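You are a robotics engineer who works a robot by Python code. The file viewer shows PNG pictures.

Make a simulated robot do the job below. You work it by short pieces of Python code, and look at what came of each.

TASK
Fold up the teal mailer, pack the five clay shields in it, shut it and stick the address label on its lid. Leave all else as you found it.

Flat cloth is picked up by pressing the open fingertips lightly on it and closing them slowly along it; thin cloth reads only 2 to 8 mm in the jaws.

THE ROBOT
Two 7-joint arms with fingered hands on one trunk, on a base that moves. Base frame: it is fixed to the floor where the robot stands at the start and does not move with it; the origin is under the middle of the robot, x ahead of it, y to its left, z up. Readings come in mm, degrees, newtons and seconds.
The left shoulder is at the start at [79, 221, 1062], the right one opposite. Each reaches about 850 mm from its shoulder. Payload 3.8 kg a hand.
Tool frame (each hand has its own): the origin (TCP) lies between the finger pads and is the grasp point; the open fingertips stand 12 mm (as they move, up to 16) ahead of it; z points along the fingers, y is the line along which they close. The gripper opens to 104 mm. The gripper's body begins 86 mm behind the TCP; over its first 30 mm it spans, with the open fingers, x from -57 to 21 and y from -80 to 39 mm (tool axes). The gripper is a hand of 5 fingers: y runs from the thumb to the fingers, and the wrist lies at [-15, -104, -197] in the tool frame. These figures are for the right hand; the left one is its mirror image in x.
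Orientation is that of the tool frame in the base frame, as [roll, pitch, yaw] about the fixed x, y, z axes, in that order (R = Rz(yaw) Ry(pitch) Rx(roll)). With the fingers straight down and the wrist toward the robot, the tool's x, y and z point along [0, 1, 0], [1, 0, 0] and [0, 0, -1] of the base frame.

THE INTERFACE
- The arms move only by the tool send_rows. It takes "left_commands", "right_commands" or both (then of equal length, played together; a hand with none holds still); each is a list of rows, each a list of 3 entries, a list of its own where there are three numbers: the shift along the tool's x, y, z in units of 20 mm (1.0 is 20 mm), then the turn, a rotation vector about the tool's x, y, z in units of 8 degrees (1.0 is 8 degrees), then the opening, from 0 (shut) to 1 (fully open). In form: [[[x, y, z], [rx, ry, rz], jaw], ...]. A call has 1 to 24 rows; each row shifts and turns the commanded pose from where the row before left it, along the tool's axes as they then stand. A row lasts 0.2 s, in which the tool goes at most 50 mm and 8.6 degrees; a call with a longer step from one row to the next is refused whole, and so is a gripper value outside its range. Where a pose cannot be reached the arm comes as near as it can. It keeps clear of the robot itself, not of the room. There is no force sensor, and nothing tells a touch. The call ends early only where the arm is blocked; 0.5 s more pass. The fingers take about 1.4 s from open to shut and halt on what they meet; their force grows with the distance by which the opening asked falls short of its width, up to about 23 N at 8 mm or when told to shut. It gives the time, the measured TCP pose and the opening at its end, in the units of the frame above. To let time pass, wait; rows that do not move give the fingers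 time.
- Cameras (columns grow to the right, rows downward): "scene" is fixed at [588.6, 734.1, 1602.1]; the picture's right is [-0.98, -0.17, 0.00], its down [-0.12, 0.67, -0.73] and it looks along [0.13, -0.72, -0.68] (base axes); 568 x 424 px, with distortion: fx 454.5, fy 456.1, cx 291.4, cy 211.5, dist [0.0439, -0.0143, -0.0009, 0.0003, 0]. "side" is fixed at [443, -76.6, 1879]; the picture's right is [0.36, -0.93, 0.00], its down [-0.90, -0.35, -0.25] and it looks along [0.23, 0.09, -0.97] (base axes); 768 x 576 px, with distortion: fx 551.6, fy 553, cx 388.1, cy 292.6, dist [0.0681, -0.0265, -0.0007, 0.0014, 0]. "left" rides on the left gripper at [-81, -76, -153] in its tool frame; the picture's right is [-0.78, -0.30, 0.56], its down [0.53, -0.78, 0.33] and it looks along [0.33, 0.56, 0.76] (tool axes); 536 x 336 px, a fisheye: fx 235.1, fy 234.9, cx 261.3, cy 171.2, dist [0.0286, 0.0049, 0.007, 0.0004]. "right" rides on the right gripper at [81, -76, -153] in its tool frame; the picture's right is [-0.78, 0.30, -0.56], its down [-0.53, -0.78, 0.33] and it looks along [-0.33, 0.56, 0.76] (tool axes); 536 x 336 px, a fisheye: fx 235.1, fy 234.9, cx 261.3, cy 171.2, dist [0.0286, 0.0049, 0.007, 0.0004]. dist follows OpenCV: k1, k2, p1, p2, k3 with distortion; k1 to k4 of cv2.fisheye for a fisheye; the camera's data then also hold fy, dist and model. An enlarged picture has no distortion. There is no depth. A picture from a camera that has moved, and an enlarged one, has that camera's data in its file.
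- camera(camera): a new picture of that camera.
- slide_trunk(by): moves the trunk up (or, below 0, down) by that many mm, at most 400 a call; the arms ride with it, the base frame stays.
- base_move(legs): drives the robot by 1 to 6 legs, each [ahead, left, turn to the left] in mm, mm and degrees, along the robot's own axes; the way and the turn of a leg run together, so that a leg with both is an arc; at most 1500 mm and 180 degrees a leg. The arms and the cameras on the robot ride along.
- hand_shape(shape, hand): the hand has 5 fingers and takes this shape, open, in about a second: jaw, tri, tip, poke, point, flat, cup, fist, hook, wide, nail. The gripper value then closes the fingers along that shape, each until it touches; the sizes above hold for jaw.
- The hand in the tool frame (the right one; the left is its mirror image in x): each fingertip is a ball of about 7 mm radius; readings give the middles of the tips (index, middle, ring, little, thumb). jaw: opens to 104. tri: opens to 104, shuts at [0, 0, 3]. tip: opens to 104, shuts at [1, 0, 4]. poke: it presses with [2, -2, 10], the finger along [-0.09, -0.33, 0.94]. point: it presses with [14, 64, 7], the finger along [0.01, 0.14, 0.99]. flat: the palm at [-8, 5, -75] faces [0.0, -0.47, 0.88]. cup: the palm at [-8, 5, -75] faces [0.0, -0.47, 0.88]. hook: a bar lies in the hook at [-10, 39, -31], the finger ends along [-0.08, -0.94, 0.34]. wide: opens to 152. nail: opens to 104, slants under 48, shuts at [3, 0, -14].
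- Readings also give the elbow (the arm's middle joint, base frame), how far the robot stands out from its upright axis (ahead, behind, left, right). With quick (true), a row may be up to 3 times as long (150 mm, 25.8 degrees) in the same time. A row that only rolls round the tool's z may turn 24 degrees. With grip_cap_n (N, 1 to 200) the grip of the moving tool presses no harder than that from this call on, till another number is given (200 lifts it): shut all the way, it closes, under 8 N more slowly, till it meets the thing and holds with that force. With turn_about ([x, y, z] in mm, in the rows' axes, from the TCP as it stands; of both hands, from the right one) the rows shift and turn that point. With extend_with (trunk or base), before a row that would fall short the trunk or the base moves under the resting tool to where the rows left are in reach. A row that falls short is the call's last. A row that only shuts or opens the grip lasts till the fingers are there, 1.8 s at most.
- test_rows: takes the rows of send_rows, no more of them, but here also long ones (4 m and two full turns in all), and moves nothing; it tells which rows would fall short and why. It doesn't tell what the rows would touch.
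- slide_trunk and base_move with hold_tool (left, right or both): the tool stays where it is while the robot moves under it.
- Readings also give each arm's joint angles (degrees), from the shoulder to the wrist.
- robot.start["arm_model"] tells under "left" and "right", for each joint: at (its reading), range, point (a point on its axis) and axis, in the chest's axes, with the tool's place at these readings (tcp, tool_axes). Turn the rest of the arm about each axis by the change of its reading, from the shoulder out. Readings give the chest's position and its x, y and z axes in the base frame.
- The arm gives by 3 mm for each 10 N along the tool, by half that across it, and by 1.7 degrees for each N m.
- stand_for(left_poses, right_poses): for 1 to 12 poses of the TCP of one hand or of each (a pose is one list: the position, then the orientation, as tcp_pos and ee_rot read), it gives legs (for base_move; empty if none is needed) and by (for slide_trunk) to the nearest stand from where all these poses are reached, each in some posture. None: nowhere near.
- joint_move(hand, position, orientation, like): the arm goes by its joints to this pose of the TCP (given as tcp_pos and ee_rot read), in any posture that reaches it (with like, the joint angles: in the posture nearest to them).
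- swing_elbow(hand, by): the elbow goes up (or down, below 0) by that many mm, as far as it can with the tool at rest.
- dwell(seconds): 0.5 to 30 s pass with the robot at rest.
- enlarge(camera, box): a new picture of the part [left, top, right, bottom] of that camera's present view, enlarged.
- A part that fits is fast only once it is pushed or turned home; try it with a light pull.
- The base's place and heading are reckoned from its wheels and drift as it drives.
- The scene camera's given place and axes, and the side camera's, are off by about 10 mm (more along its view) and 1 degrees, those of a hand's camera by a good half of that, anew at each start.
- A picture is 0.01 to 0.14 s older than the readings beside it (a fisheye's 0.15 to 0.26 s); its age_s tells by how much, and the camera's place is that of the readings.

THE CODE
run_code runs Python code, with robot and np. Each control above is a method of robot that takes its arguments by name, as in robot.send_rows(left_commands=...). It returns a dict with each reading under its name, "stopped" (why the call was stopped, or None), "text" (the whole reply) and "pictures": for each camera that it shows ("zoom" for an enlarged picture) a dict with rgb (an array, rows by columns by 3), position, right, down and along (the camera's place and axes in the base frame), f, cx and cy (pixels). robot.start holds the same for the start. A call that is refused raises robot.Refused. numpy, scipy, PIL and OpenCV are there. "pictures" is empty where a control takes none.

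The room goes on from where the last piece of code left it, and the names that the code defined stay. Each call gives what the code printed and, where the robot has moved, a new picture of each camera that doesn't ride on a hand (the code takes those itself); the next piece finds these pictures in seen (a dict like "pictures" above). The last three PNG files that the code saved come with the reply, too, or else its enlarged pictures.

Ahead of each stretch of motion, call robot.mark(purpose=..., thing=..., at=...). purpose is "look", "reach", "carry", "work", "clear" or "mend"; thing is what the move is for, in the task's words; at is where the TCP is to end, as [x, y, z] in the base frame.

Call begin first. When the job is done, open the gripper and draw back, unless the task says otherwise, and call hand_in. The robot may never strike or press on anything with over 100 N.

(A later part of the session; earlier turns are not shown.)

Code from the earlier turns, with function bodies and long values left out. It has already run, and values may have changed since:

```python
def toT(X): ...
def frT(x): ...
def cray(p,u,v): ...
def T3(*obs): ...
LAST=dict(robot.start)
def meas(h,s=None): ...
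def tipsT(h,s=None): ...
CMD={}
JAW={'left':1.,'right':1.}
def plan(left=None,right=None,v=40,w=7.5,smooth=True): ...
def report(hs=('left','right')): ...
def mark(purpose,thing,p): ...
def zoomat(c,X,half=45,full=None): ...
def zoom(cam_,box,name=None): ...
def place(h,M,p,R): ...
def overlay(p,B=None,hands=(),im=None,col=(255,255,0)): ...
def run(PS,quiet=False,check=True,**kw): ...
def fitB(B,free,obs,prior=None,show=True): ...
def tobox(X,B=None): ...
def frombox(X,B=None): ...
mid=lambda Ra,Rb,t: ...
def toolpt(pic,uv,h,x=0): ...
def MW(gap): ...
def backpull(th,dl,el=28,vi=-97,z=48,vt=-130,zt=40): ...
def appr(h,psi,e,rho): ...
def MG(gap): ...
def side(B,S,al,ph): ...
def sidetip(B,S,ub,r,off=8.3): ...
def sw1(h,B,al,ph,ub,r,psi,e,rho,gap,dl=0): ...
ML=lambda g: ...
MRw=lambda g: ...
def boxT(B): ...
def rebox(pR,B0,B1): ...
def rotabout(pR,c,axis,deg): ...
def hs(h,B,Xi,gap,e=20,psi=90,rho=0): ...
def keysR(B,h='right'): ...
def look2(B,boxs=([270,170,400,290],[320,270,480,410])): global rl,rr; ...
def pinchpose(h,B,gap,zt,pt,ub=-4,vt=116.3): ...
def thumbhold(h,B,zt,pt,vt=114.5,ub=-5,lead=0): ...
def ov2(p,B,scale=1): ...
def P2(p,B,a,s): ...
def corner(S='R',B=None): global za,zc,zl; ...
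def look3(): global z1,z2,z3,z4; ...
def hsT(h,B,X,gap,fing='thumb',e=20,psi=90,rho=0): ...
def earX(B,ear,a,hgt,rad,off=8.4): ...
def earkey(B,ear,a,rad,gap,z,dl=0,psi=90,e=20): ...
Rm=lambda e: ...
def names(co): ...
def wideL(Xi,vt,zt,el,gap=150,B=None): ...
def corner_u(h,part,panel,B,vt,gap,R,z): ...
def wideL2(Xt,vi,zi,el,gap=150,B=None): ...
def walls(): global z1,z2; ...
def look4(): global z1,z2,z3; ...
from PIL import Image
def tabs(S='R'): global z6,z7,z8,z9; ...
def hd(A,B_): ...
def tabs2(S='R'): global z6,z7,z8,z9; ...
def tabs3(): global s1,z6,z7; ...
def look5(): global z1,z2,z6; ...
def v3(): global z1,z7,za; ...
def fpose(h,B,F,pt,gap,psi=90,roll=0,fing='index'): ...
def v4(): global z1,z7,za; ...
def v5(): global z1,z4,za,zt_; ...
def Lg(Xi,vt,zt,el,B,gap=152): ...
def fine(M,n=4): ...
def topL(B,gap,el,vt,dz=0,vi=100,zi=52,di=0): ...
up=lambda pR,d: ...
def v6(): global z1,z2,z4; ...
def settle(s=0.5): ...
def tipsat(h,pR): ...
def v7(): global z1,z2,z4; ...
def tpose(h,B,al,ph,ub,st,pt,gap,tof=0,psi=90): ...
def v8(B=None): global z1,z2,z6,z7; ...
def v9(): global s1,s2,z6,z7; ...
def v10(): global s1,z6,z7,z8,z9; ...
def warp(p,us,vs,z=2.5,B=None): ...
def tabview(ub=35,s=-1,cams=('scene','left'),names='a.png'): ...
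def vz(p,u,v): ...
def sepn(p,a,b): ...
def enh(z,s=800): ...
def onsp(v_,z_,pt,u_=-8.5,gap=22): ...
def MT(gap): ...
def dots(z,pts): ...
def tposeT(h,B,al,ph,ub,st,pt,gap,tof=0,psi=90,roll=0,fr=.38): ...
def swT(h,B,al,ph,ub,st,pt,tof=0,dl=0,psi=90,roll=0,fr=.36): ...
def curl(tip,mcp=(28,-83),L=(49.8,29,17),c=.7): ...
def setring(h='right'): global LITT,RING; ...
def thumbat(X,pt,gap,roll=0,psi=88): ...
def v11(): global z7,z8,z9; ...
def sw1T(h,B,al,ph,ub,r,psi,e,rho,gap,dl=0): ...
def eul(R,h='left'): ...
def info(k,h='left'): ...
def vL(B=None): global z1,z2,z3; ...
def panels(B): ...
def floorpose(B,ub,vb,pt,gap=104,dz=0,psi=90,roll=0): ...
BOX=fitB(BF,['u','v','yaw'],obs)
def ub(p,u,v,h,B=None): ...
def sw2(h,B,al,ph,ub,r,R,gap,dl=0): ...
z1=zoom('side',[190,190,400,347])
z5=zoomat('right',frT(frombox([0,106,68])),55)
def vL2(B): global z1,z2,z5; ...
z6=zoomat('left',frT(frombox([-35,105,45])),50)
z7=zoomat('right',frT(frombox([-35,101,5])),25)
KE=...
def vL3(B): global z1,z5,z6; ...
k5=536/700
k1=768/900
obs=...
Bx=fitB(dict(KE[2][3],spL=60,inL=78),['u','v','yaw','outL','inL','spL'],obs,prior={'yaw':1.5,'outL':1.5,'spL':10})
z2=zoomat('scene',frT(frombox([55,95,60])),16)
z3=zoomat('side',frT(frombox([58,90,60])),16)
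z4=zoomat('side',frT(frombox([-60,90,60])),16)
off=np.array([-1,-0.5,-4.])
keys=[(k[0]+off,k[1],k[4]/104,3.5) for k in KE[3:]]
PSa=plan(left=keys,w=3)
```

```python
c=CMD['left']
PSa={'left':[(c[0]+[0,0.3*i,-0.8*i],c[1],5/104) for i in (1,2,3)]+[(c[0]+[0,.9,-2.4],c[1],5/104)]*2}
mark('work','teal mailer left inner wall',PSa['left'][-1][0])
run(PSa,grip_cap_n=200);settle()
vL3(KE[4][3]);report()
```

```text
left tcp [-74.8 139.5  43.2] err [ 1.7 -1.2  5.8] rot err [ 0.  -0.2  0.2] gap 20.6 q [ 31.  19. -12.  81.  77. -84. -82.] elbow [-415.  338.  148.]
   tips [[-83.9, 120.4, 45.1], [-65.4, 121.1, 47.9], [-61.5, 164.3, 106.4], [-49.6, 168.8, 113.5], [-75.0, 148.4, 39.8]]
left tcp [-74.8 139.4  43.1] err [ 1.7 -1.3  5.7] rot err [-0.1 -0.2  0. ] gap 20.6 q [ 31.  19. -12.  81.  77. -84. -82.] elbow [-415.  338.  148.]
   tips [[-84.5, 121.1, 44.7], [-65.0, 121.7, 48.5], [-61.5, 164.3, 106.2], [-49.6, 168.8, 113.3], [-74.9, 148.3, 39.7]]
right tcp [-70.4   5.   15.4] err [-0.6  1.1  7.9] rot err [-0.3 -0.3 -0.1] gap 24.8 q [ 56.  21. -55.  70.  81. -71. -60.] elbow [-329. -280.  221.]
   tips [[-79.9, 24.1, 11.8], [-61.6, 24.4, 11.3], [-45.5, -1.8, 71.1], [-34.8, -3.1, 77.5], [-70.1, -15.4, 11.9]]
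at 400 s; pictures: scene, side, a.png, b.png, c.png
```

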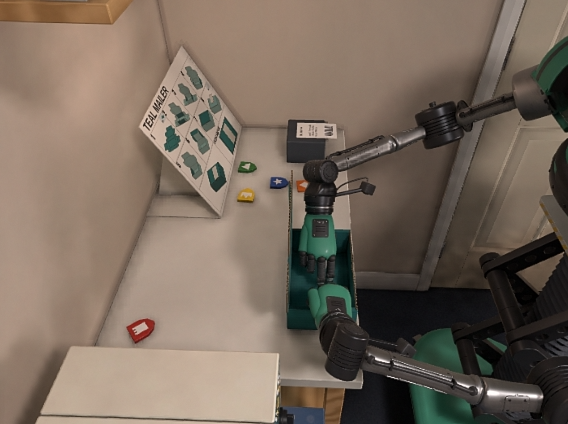

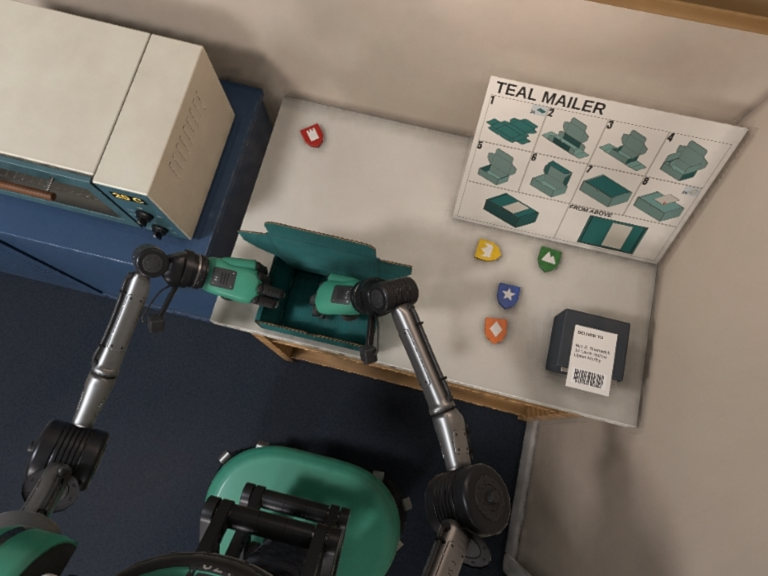

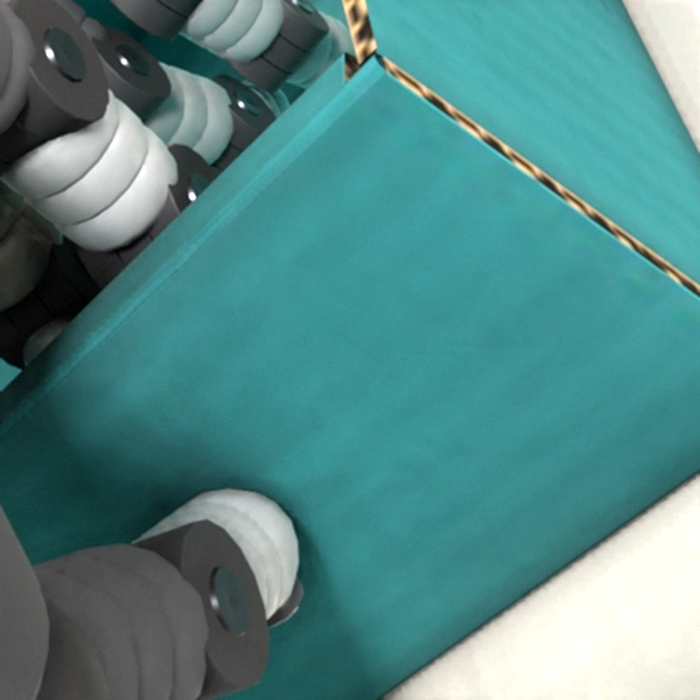

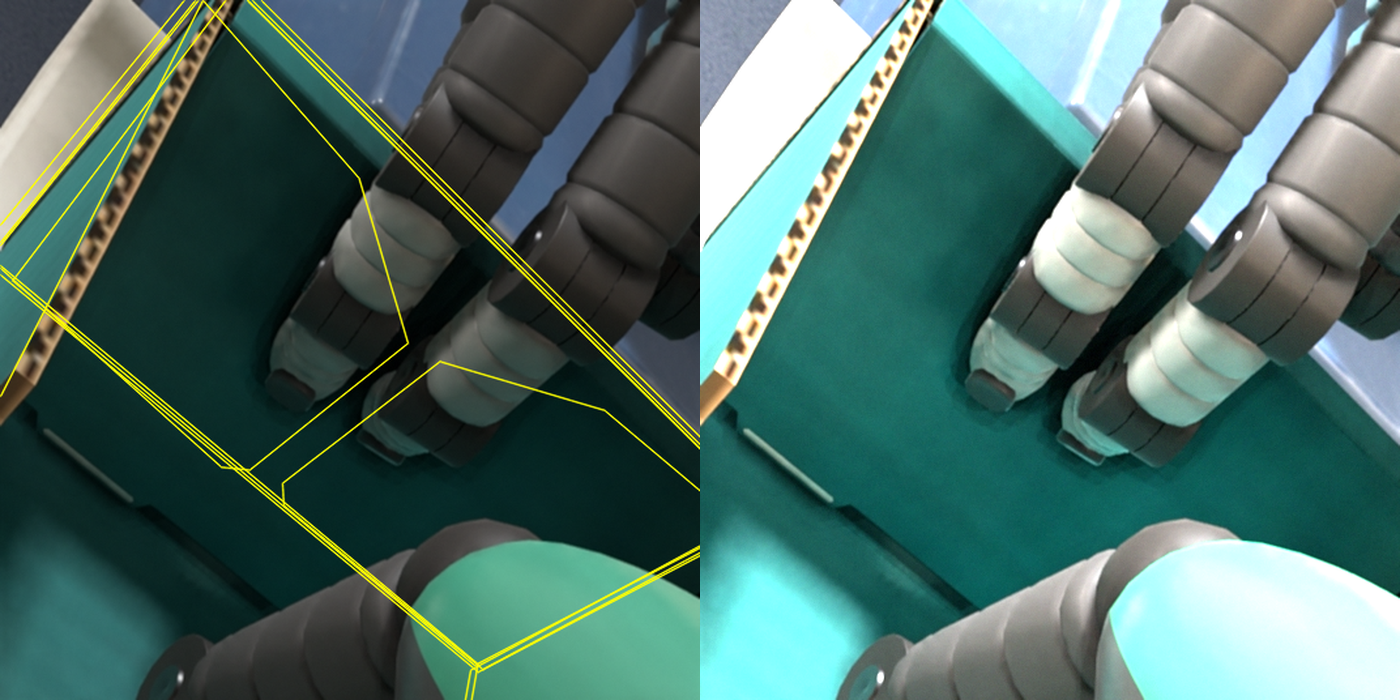

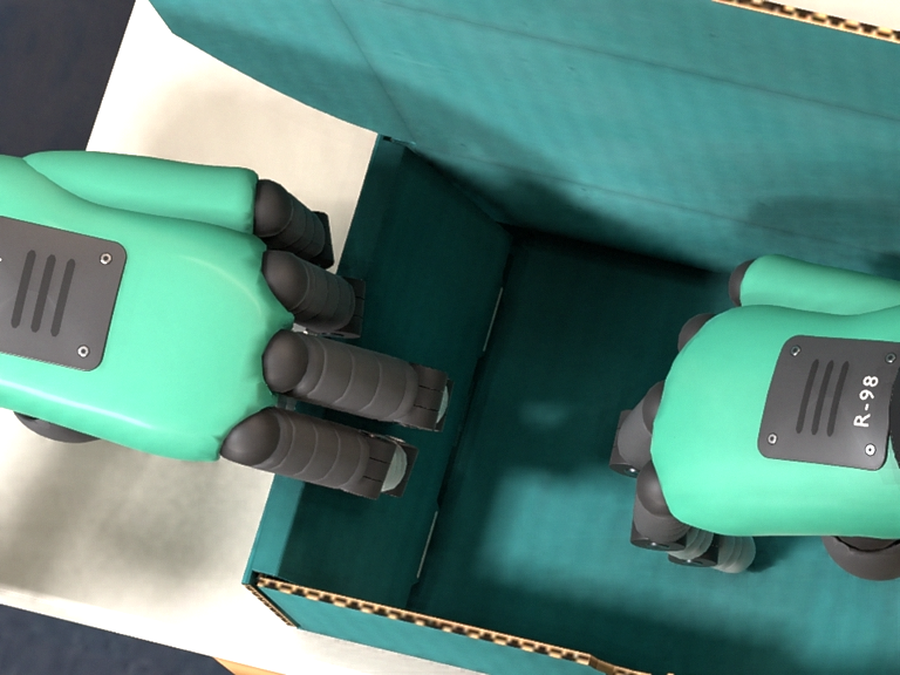

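```python
za=zoomat('right',frT(frombox([-38,78,5])),18);enh(za,800).save('a.png')
zb=zoomat('side',frT(frombox([-45,88,30])),18);enh(zb,1000).save('b.png')
zc=zoomat('right',frT(frombox([-58,102,66])),14);zd=zoomat('left',frT(frombox([-64,104,68])),14)
Image.fromarray(np.hstack([np.array(enh(zc,650)),np.array(enh(zd,650))])).save('c.png')
```

```text
at 400 s; pictures: a.png, b.png, c.png
```

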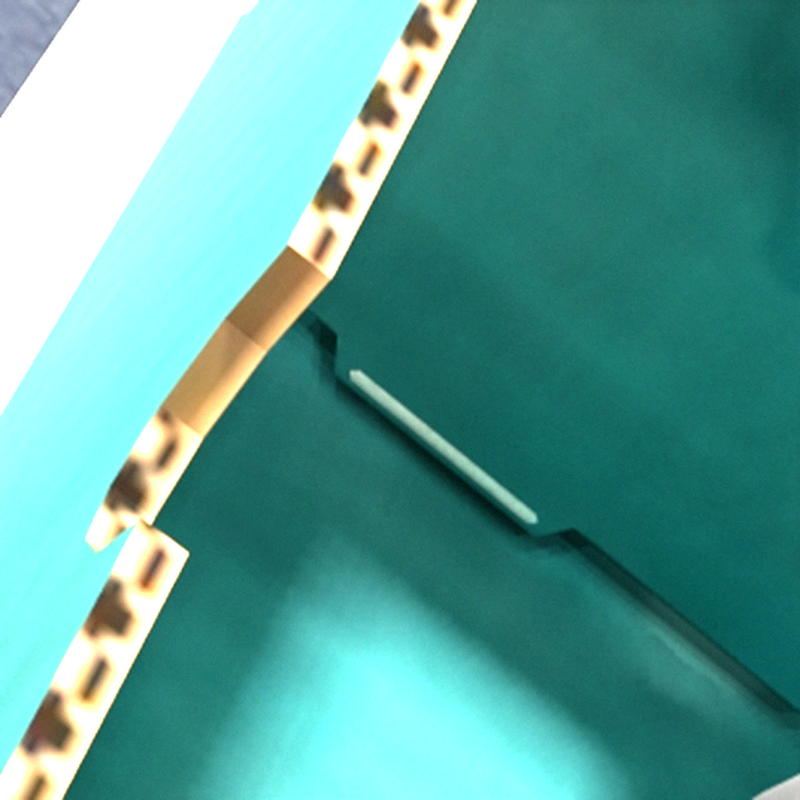

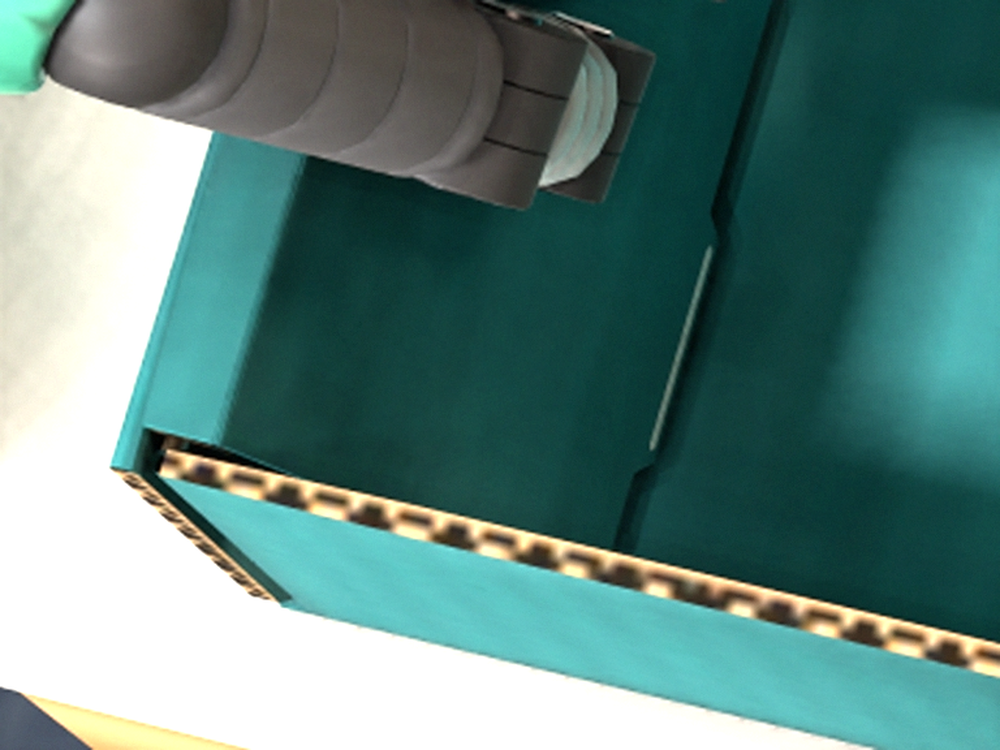

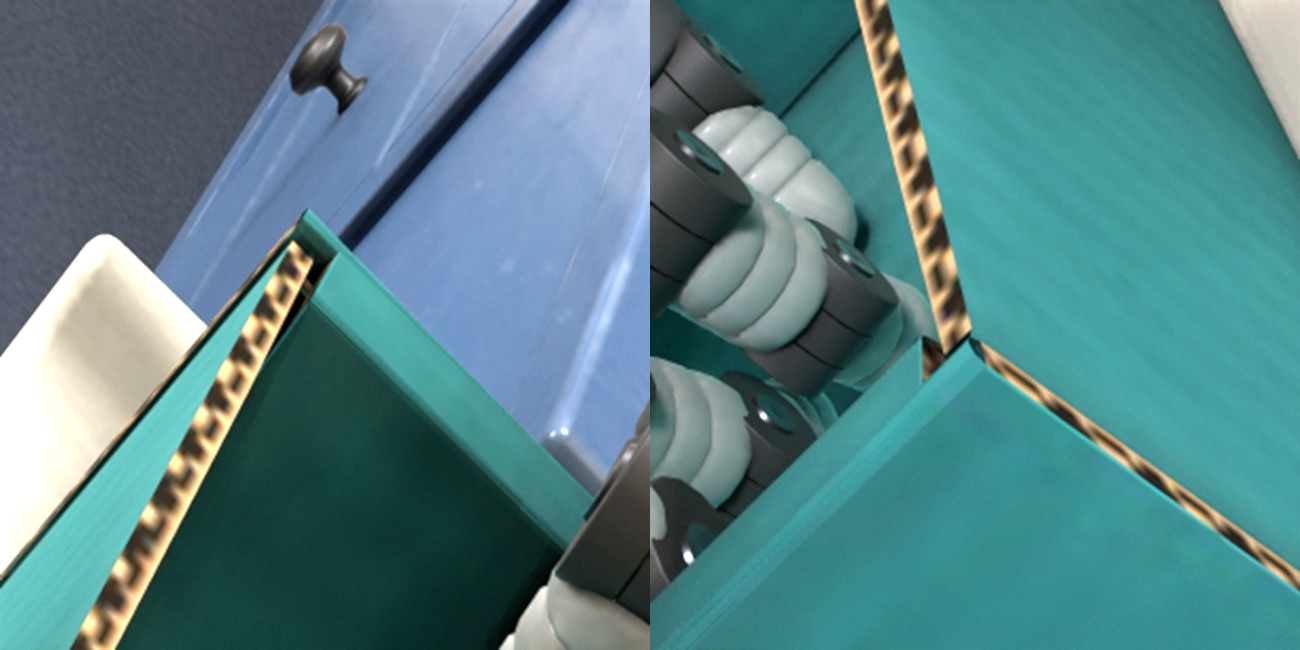

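```python
ka=536/800;kb=768/1000;kc=536/650
for n,o in dict(bead1=[(za,352*ka,373*ka),(zb,653*kb,448*kb)],bead2=[(za,536*ka,521*ka),(zb,709*kb,249*kb)],A=[(zc,308*kc,305*kc),(zb,220*kb,445*kb)],outtop=[(zc,306*kc,210*kc),(zb,118*kb,468*kb)],spout=[(zc,336*kc,251*kc),(zb,147*kb,429*kb)]).items():
    X,e=T3(*o);print(n,np.round(tobox(X)[0],1),np.round(e,1))
setring('left');HS=place('left',fine(MT(20)),*meas('left'));print(np.round(tobox(HS['ring'][np.argmin(HS['ring'][:,2]),:3]),1))
```

```text
bead1 [-43.6  78.2   3.9] [0.8 0.8]
bead2 [-23.5  77.9   4.1] [1. 1.]
A [-61.8 101.8  67.1] [0.8 0.8]
outtop [-66.2 109.6  69.1] [0.7 0.7]
spout [-62.2 108.   69.2] [0.7 0.7]
[[13.2 98.5 86.2]]
at 400 s; pictures: none, as the robot has not moved
```

```python
c=CMD['left'];th=tipsT('left')[4]-[0,7,0]
ax=panels(BOX)['base'][0][:3,0]
PL=[]
for t in (.35,.6,.8,1,1):
    k=rotabout(c,th,ax,-4*t);PL.append((k[0]+[0,0,7*t],k[1],5/104))
print(np.round(PL[-1][1][:,2],2),np.round(c[1][:,2],2),PL[-1][0])
mark('work','teal mailer left inner wall',PL[-1][0])
run({'left':PL},grip_cap_n=200);settle()
vL3(KE[4][3]);report()
```

```text
[ 0.2 -0.4 -0.9] [ 0.2 -0.3 -0.9] [-76.5 140.5  44.5]
left tcp [-75.8 140.6  44. ] err [ 0.7  0.1 -0.5] rot err [ 0.6 -0.  -0.2] gap 20.5 q [ 30.  19. -10.  80.  80. -84. -84.] elbow [-419.  334.  143.]
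   tips [[-85.6, 122.5, 46.7], [-66.2, 124.2, 50.2], [-62.2, 169.1, 105.5], [-50.2, 174.0, 112.4], [-75.9, 149.3, 40.1]]
left tcp [-75.8 140.6  44. ] err [ 0.7  0.1 -0.5] rot err [ 0.7 -0.  -0.2] gap 20.3 q [ 30.  19. -10.  80.  80. -84. -84.] elbow [-419.  334.  143.]
   tips [[-85.6, 122.5, 46.6], [-66.2, 124.1, 50.2], [-62.2, 169.0, 105.6], [-50.3, 173.9, 112.4], [-75.9, 149.3, 40.1]]
right tcp [-70.    5.4  15.5] err [-0.3  1.5  8. ] rot err [-0.3 -0.2 -0.1] gap 24.9 q [ 56.  21. -55.  70.  81. -71. -60.] elbow [-329. -280.  221.]
   tips [[-79.5, 24.5, 11.9], [-61.2, 24.8, 11.4], [-45.0, -1.3, 71.2], [-34.3, -2.7, 77.5], [-70.2, -14.3, 11.4]]
at 402 s; pictures: scene, side, a.png, b.png, c.png
```

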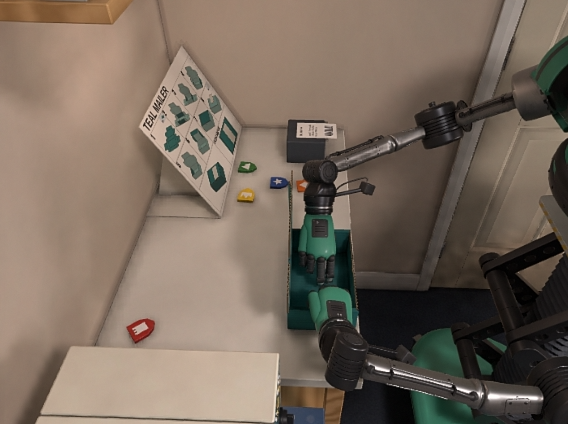

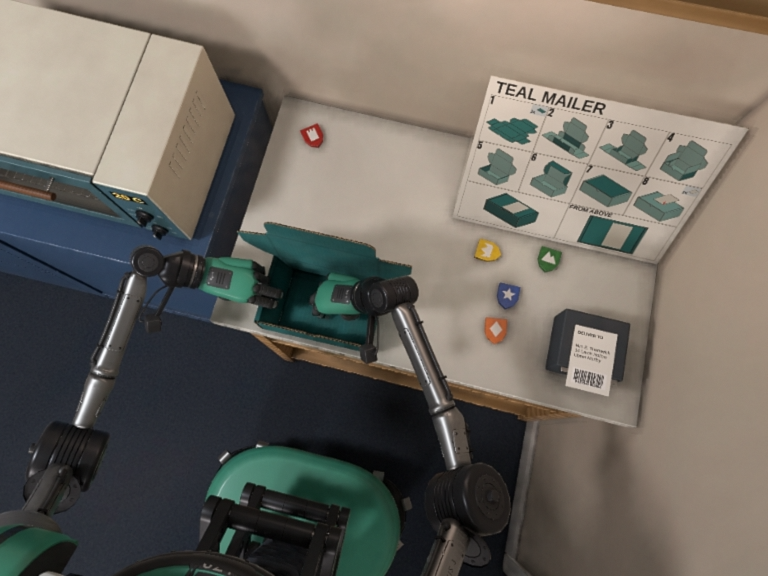

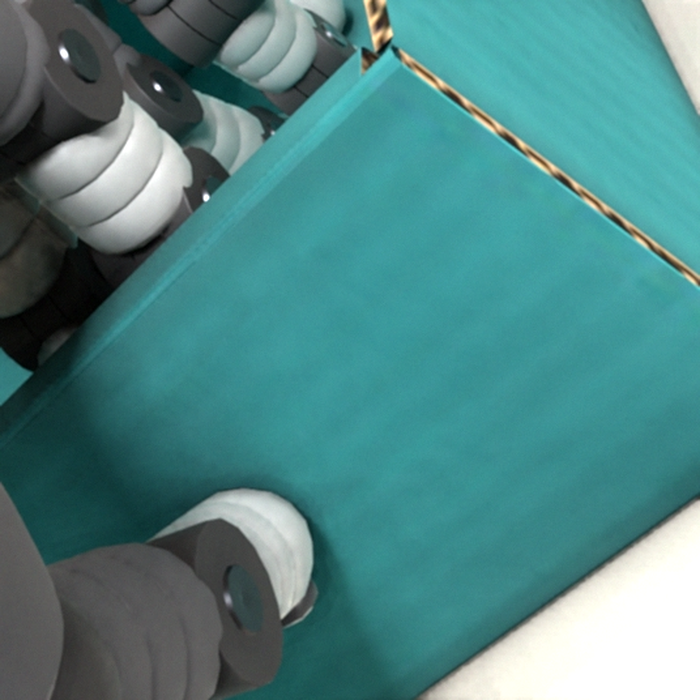

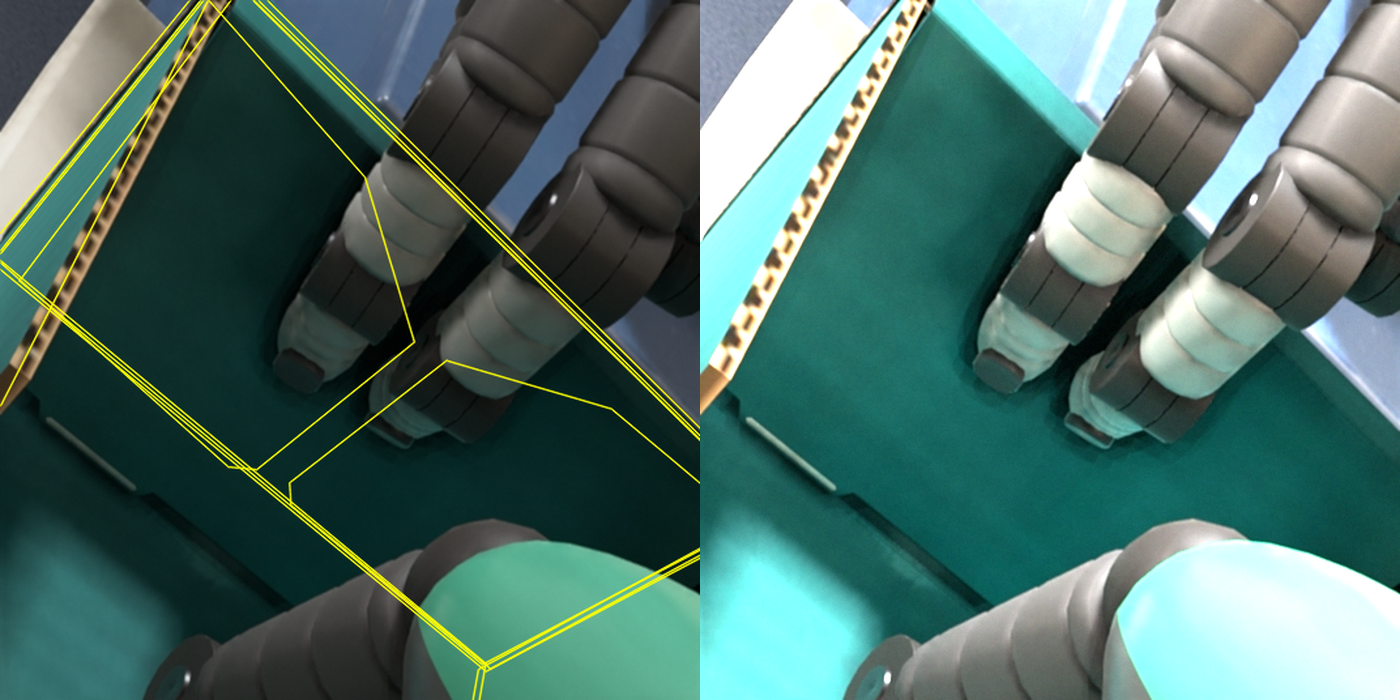

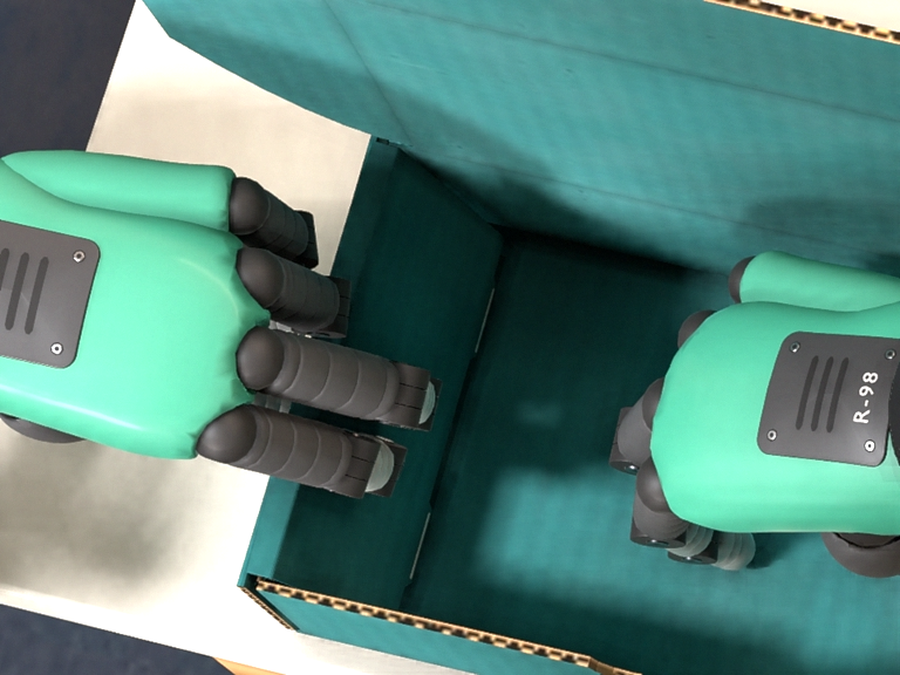

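```python
za=zoomat('right',frT(frombox([-38,78,5])),18);enh(za,800).save('a.png')
zb=zoomat('side',frT(frombox([-45,88,30])),18);enh(zb,1000).save('b.png')
zc=zoomat('right',frT(frombox([-58,102,66])),14);zd=zoomat('left',frT(frombox([-64,104,68])),10)
Image.fromarray(np.hstack([np.array(enh(zc,650)),np.array(enh(zd,650))])).save('c.png')
```

```text
at 402 s; pictures: a.png, b.png, c.png
```

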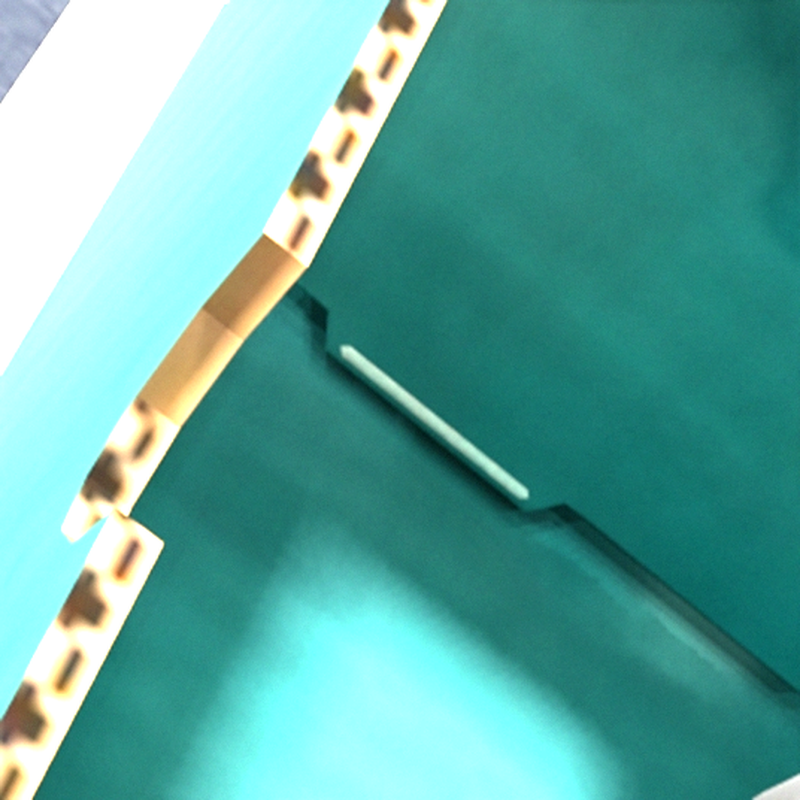

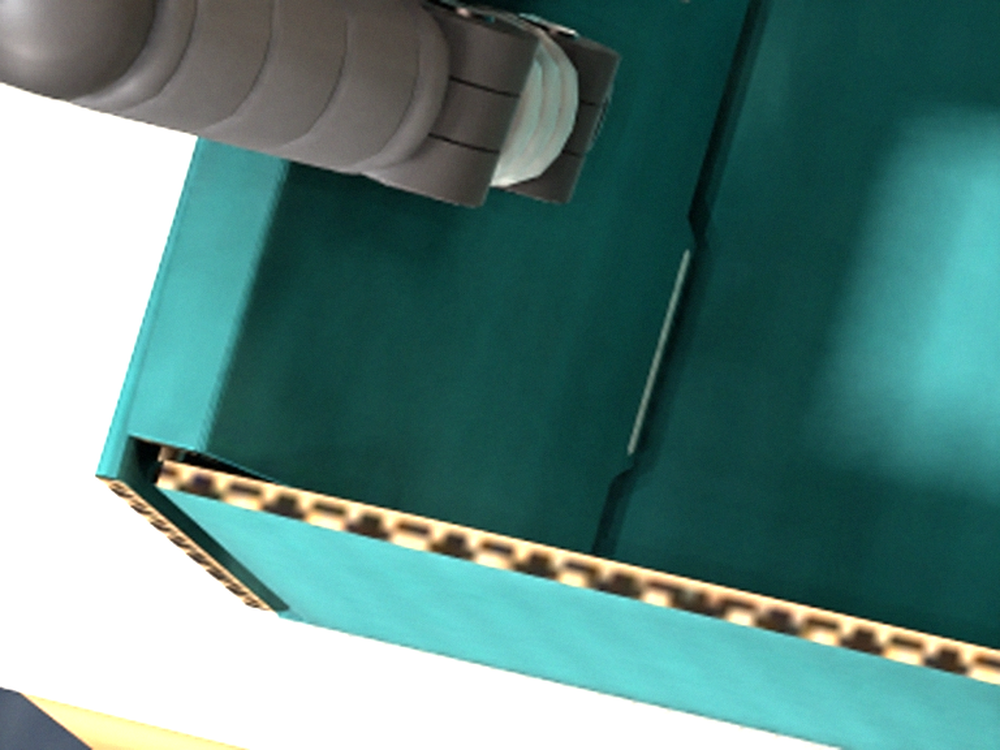

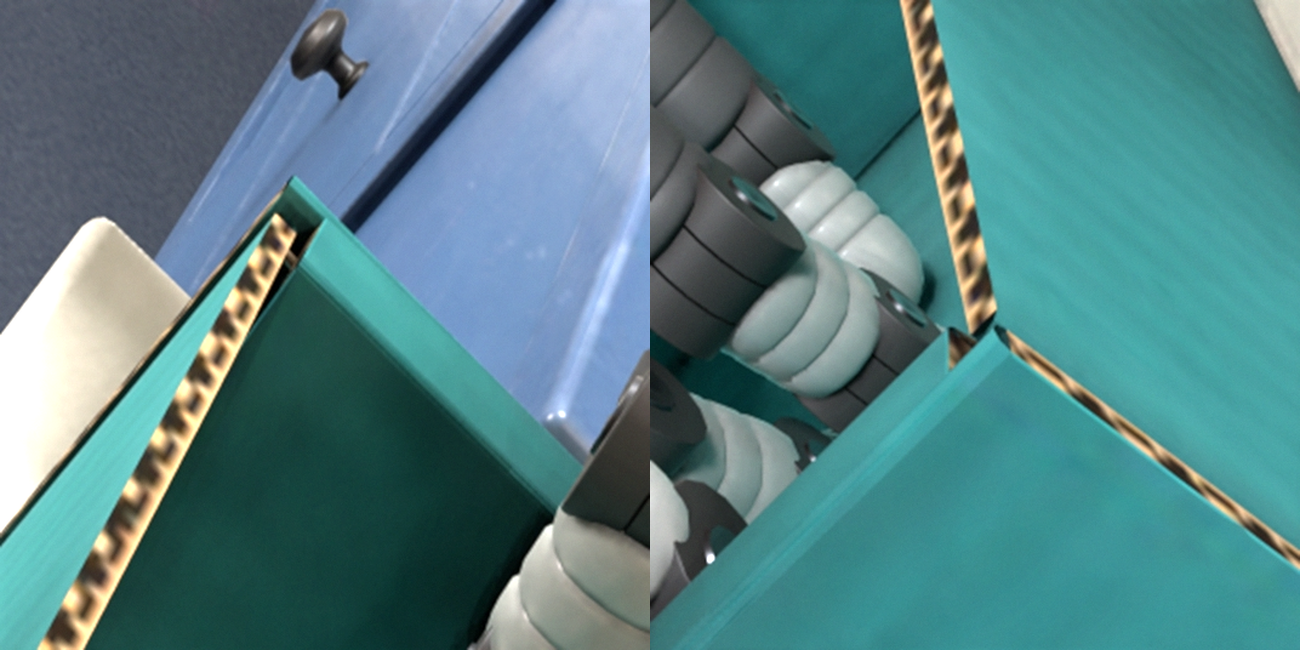

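```python
import linecache
ks=sorted([k for k in linecache.cache if k.startswith('code')],key=lambda s:int(s[4:]))
print(len(ks),ks[0],ks[-1])
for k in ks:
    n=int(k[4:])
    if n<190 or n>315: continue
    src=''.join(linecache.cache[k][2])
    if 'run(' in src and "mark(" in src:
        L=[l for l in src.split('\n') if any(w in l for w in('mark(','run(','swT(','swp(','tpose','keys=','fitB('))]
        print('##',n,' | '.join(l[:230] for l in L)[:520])
```

```text
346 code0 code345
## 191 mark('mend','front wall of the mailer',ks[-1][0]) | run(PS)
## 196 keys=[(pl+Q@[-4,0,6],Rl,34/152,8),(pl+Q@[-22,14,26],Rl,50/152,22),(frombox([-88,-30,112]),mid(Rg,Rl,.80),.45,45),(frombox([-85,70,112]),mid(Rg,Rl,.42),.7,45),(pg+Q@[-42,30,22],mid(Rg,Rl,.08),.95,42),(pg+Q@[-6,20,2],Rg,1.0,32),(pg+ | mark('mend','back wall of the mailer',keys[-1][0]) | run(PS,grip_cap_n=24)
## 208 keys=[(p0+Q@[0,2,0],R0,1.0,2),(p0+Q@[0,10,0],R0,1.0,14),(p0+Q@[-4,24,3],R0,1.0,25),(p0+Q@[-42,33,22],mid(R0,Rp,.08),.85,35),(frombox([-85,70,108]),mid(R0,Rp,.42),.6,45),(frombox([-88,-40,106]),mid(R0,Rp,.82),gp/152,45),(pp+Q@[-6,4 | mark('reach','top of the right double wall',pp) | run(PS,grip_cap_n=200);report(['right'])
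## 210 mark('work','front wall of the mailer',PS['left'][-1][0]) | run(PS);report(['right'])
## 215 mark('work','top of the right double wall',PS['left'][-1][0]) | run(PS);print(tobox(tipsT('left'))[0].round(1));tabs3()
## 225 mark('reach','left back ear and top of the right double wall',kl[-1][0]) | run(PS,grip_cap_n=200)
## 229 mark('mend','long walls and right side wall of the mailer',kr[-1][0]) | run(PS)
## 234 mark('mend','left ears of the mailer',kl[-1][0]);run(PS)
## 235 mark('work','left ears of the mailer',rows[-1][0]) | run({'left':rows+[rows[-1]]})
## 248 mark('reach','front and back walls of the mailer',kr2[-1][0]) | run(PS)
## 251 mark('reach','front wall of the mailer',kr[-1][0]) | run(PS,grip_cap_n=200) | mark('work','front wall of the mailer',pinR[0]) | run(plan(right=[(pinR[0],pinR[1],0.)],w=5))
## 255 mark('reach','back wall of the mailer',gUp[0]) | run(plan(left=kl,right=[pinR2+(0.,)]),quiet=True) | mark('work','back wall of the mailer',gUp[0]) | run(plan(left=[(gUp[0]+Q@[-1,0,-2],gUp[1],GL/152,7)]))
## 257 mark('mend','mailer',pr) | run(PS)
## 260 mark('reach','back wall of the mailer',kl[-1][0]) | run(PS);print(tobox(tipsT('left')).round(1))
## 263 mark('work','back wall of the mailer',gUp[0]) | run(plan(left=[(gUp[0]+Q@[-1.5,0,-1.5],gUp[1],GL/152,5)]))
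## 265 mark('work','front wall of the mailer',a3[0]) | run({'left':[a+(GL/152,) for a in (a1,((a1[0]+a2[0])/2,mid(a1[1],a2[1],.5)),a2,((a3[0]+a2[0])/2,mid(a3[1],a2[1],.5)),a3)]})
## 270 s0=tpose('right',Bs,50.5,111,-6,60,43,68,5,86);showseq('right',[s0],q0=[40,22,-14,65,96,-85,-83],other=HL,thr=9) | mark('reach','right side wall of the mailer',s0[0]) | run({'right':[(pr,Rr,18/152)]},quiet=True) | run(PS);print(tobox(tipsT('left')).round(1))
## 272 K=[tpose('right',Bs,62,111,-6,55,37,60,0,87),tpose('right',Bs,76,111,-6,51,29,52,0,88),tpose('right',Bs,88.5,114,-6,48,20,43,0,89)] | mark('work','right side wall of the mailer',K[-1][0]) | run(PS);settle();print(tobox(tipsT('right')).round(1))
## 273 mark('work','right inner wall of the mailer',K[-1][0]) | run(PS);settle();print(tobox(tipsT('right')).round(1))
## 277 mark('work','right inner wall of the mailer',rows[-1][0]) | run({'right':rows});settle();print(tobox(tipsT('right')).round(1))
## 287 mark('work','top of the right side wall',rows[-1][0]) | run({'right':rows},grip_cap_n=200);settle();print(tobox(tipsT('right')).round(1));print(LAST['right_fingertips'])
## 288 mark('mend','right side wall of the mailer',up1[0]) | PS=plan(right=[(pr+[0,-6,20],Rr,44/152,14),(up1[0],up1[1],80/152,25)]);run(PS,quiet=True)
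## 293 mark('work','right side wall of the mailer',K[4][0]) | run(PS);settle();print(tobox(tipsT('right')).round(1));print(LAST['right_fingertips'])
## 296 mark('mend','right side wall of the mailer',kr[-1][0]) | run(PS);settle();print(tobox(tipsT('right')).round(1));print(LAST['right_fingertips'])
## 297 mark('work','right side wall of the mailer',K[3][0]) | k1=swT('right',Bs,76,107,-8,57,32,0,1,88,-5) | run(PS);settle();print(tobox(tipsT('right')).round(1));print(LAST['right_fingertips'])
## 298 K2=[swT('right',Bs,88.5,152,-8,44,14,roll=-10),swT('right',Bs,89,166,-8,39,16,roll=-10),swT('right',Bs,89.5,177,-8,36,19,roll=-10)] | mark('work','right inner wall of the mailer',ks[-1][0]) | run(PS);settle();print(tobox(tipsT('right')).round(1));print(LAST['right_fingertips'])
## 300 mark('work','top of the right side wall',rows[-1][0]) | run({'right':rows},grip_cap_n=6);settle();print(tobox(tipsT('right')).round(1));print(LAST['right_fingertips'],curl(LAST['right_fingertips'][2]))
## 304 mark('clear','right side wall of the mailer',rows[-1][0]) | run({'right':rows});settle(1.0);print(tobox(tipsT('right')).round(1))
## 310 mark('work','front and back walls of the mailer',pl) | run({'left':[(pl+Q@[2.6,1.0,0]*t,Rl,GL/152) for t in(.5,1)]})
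at 402 s; pictures: none, as the robot has not moved
```

```python
def meas3():
    global za,zb,zc
    za=zoomat('right',frT(frombox([-38,85,5])),18);enh(za,800).save('a.png')
    zb=zoomat('side',frT(frombox([-45,88,30])),18);enh(zb,1000).save('b.png')
    zc=zoomat('right',frT(frombox([-58,102,66])),14);zd=zoomat('left',frT(frombox([-64,104,68])),10)
    Image.fromarray(np.hstack([np.array(enh(zc,650)),np.array(enh(zd,650))])).save('c.png')
c=CMD['left'];th=tipsT('left')[4]
PL=[]
for t in (.35,.7,1,1):
    k=rotabout(c,th,ax,-6*t);PL.append((k[0]+np.array([0,-1.5,0.5])*t,k[1],0.))
mark('work','teal mailer left inner wall',PL[-1][0])
run({'left':PL},grip_cap_n=200);settle();report(('left',));meas3()
```

```text
left tcp [-75.4 141.2  45.6] err [ 1.1  1.7 -0.3] rot err [0.3 0.3 0.1] gap 17.8 q [ 30.  18.  -7.  77.  84. -85. -88.] elbow [-418.  332.  143.]
   tips [[-83.8, 123.8, 48.7], [-66.3, 124.9, 51.5], [-61.9, 176.2, 103.6], [-49.9, 181.9, 109.9], [-74.9, 149.2, 40.4]]
left tcp [-75.3 141.2  45.8] err [ 1.2  1.6 -0.1] rot err [0.3 0.3 0.1] gap 17.8 q [ 30.  18.  -7.  77.  84. -85. -88.] elbow [-418.  332.  143.]
   tips [[-83.7, 123.8, 48.9], [-66.2, 124.9, 51.7], [-61.8, 176.2, 103.8], [-49.8, 181.9, 110.1], [-74.8, 149.2, 40.6]]
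at 403 s; pictures: scene, side, a.png, b.png, c.png
```

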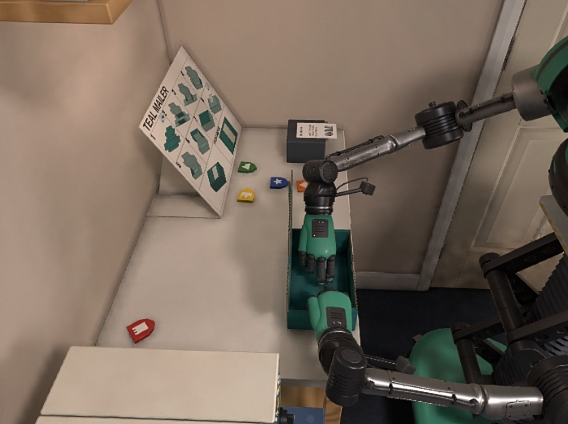

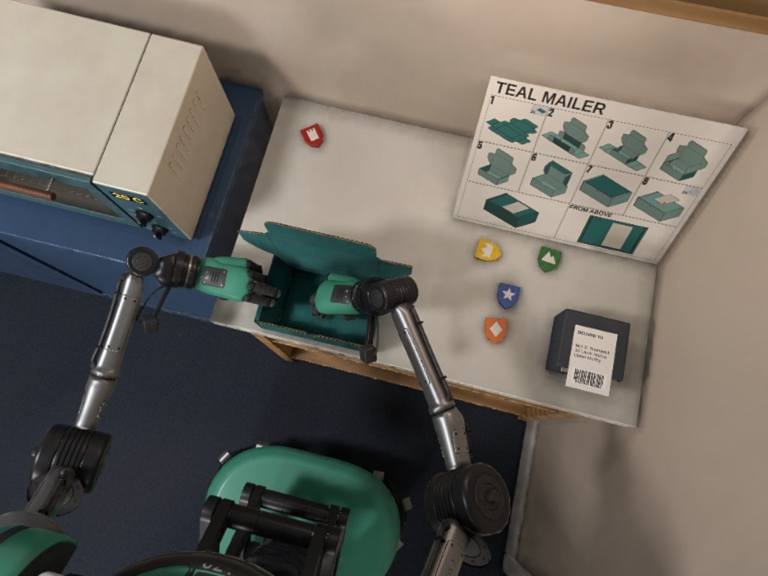

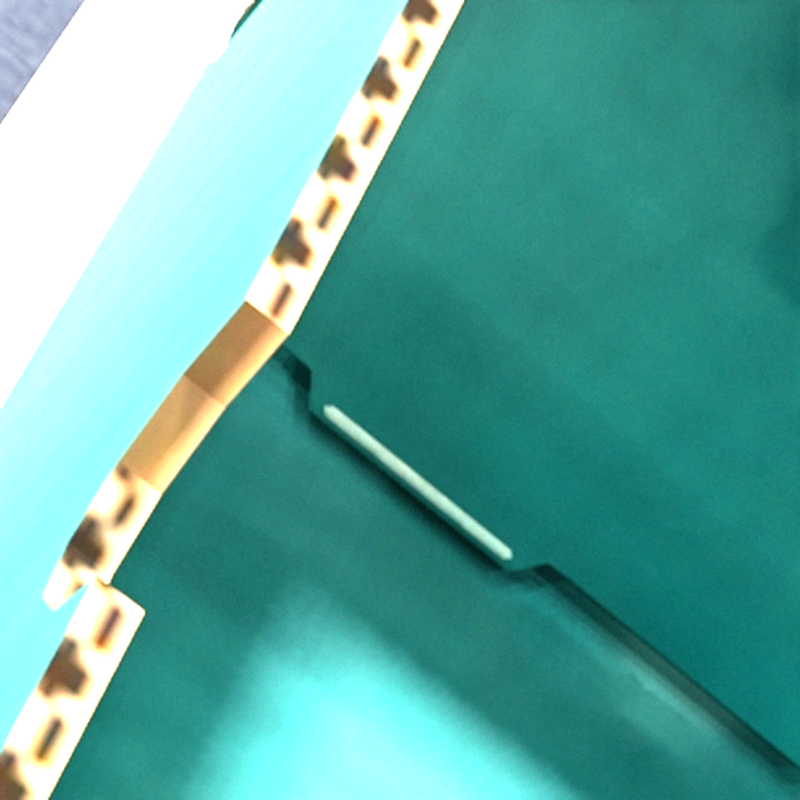

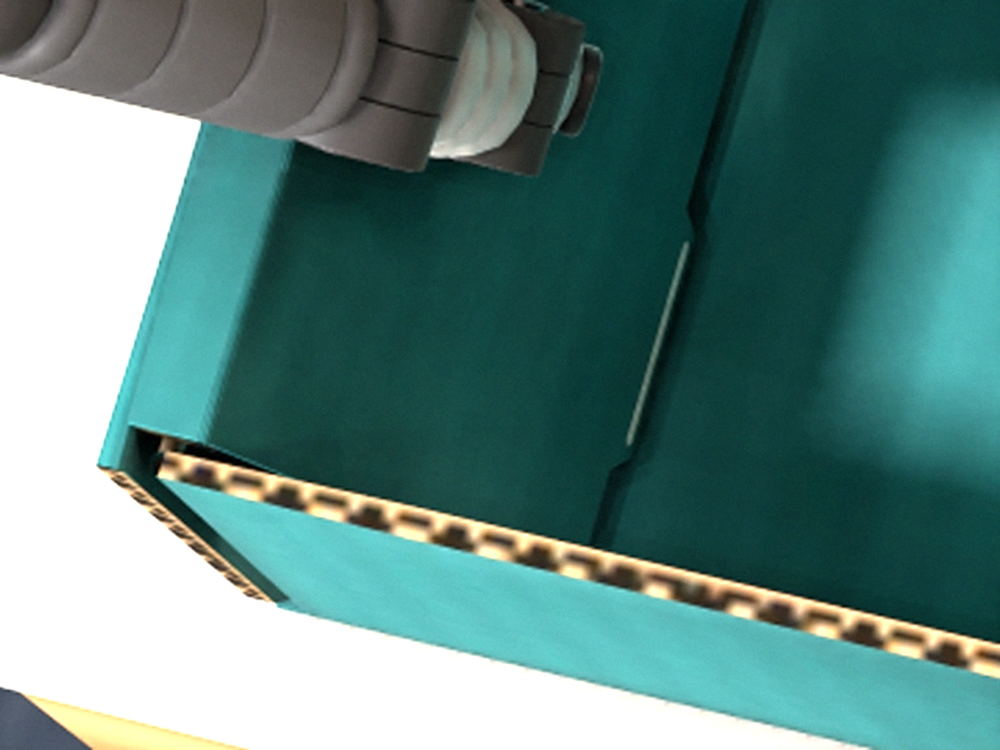

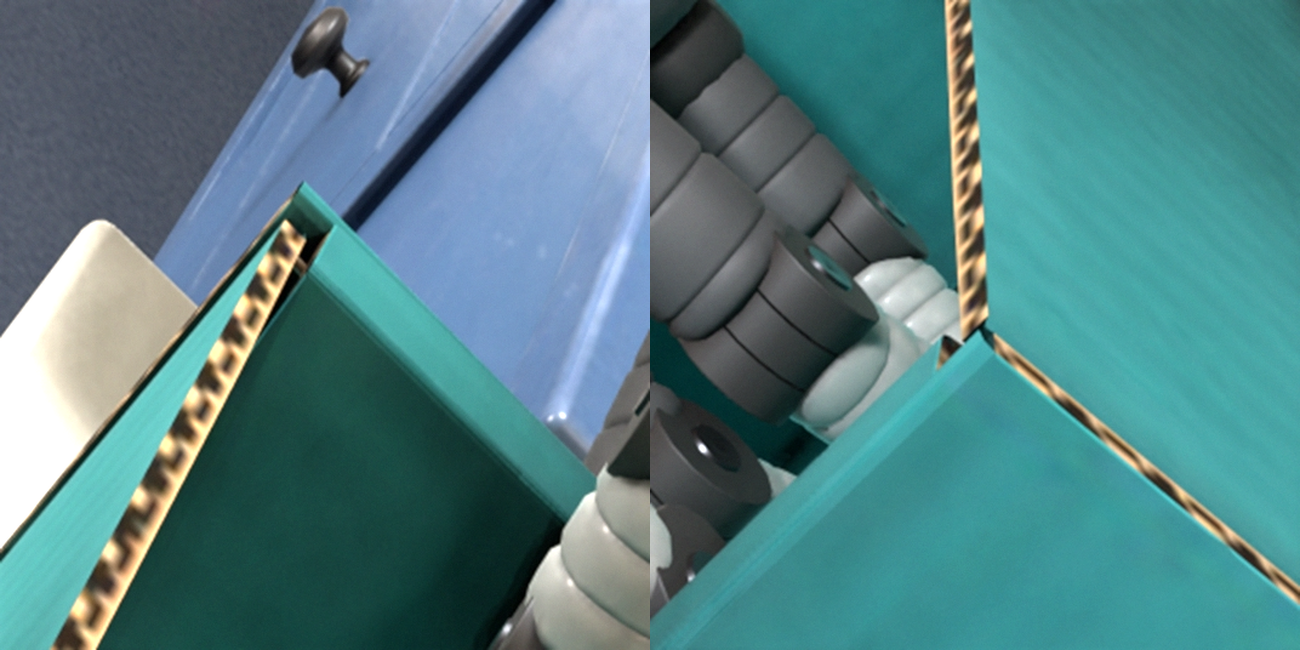

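```python
def rayB(p,u,v):
    o,d=cray(p,u,v)[:2];o_=tobox(toT(o))[0];return o_,tobox(toT(o+d))[0]-o_
def atz(p,u,v,z):
    o,d=rayB(p,u,v);return o+d*(z-o[2])/d[2]
def atv(p,u,v,vv):
    o,d=rayB(p,u,v);return o+d*(vv-o[1])/d[1]
ka=536/800;kb=768/1000
s1=atz(z7,261*ka,347*ka,2.25);s2=atz(z7,491*ka,552*ka,2.25);print('slot',s1,s2)
n1=atz(z7,206*ka,428*ka,67.6);n2=atz(za,288*ka,334*ka,67.6);print('notch then/now',n1,n2, atz(z7,64*ka,704*ka,67.6),atz(za,145*ka,611*ka,67.6))
cb=atz(zb,279*kb,604*kb,0.5);print('side corner',cb)
for (a,b),(c_,d_) in[((327,409),(629,443)),((509,556),(686,244))]:
    for zz in (3,5,7): print(zz,atz(za,a*ka,b*ka,zz),atz(zb,c_*kb,d_*kb,zz))
print('tab corners',atz(za,309*ka,409*ka,2.25),atz(za,509*ka,572*ka,2.25))
```

```text
slot [-48.1  98.4   2.2] [-20.7  96.7   2.2]
notch then/now [-65.1   9.2  67.6] [-64.4  11.7  67.6] [-65.3 -12.9  67.6] [-64.7 -10.7  67.6]
side corner [-66.2 109.7   0.5]
3 [-43.3  81.7   3. ] [-44.3  80.8   3. ]
5 [-43.8  79.4   5. ] [-44.6  80.4   5. ]
7 [-44.4  77.2   7. ] [-44.9  79.9   7. ]
3 [-22.9  81.4   3. ] [-24.3  80.6   3. ]
5 [-23.7  79.1   5. ] [-24.7  80.2   5. ]
7 [-24.4  76.9   7. ] [-25.   79.7   7. ]
tab corners [-44.5  81.1   2.2] [-22.   80.6   2.2]
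at 403 s; pictures: none, as the robot has not moved
```

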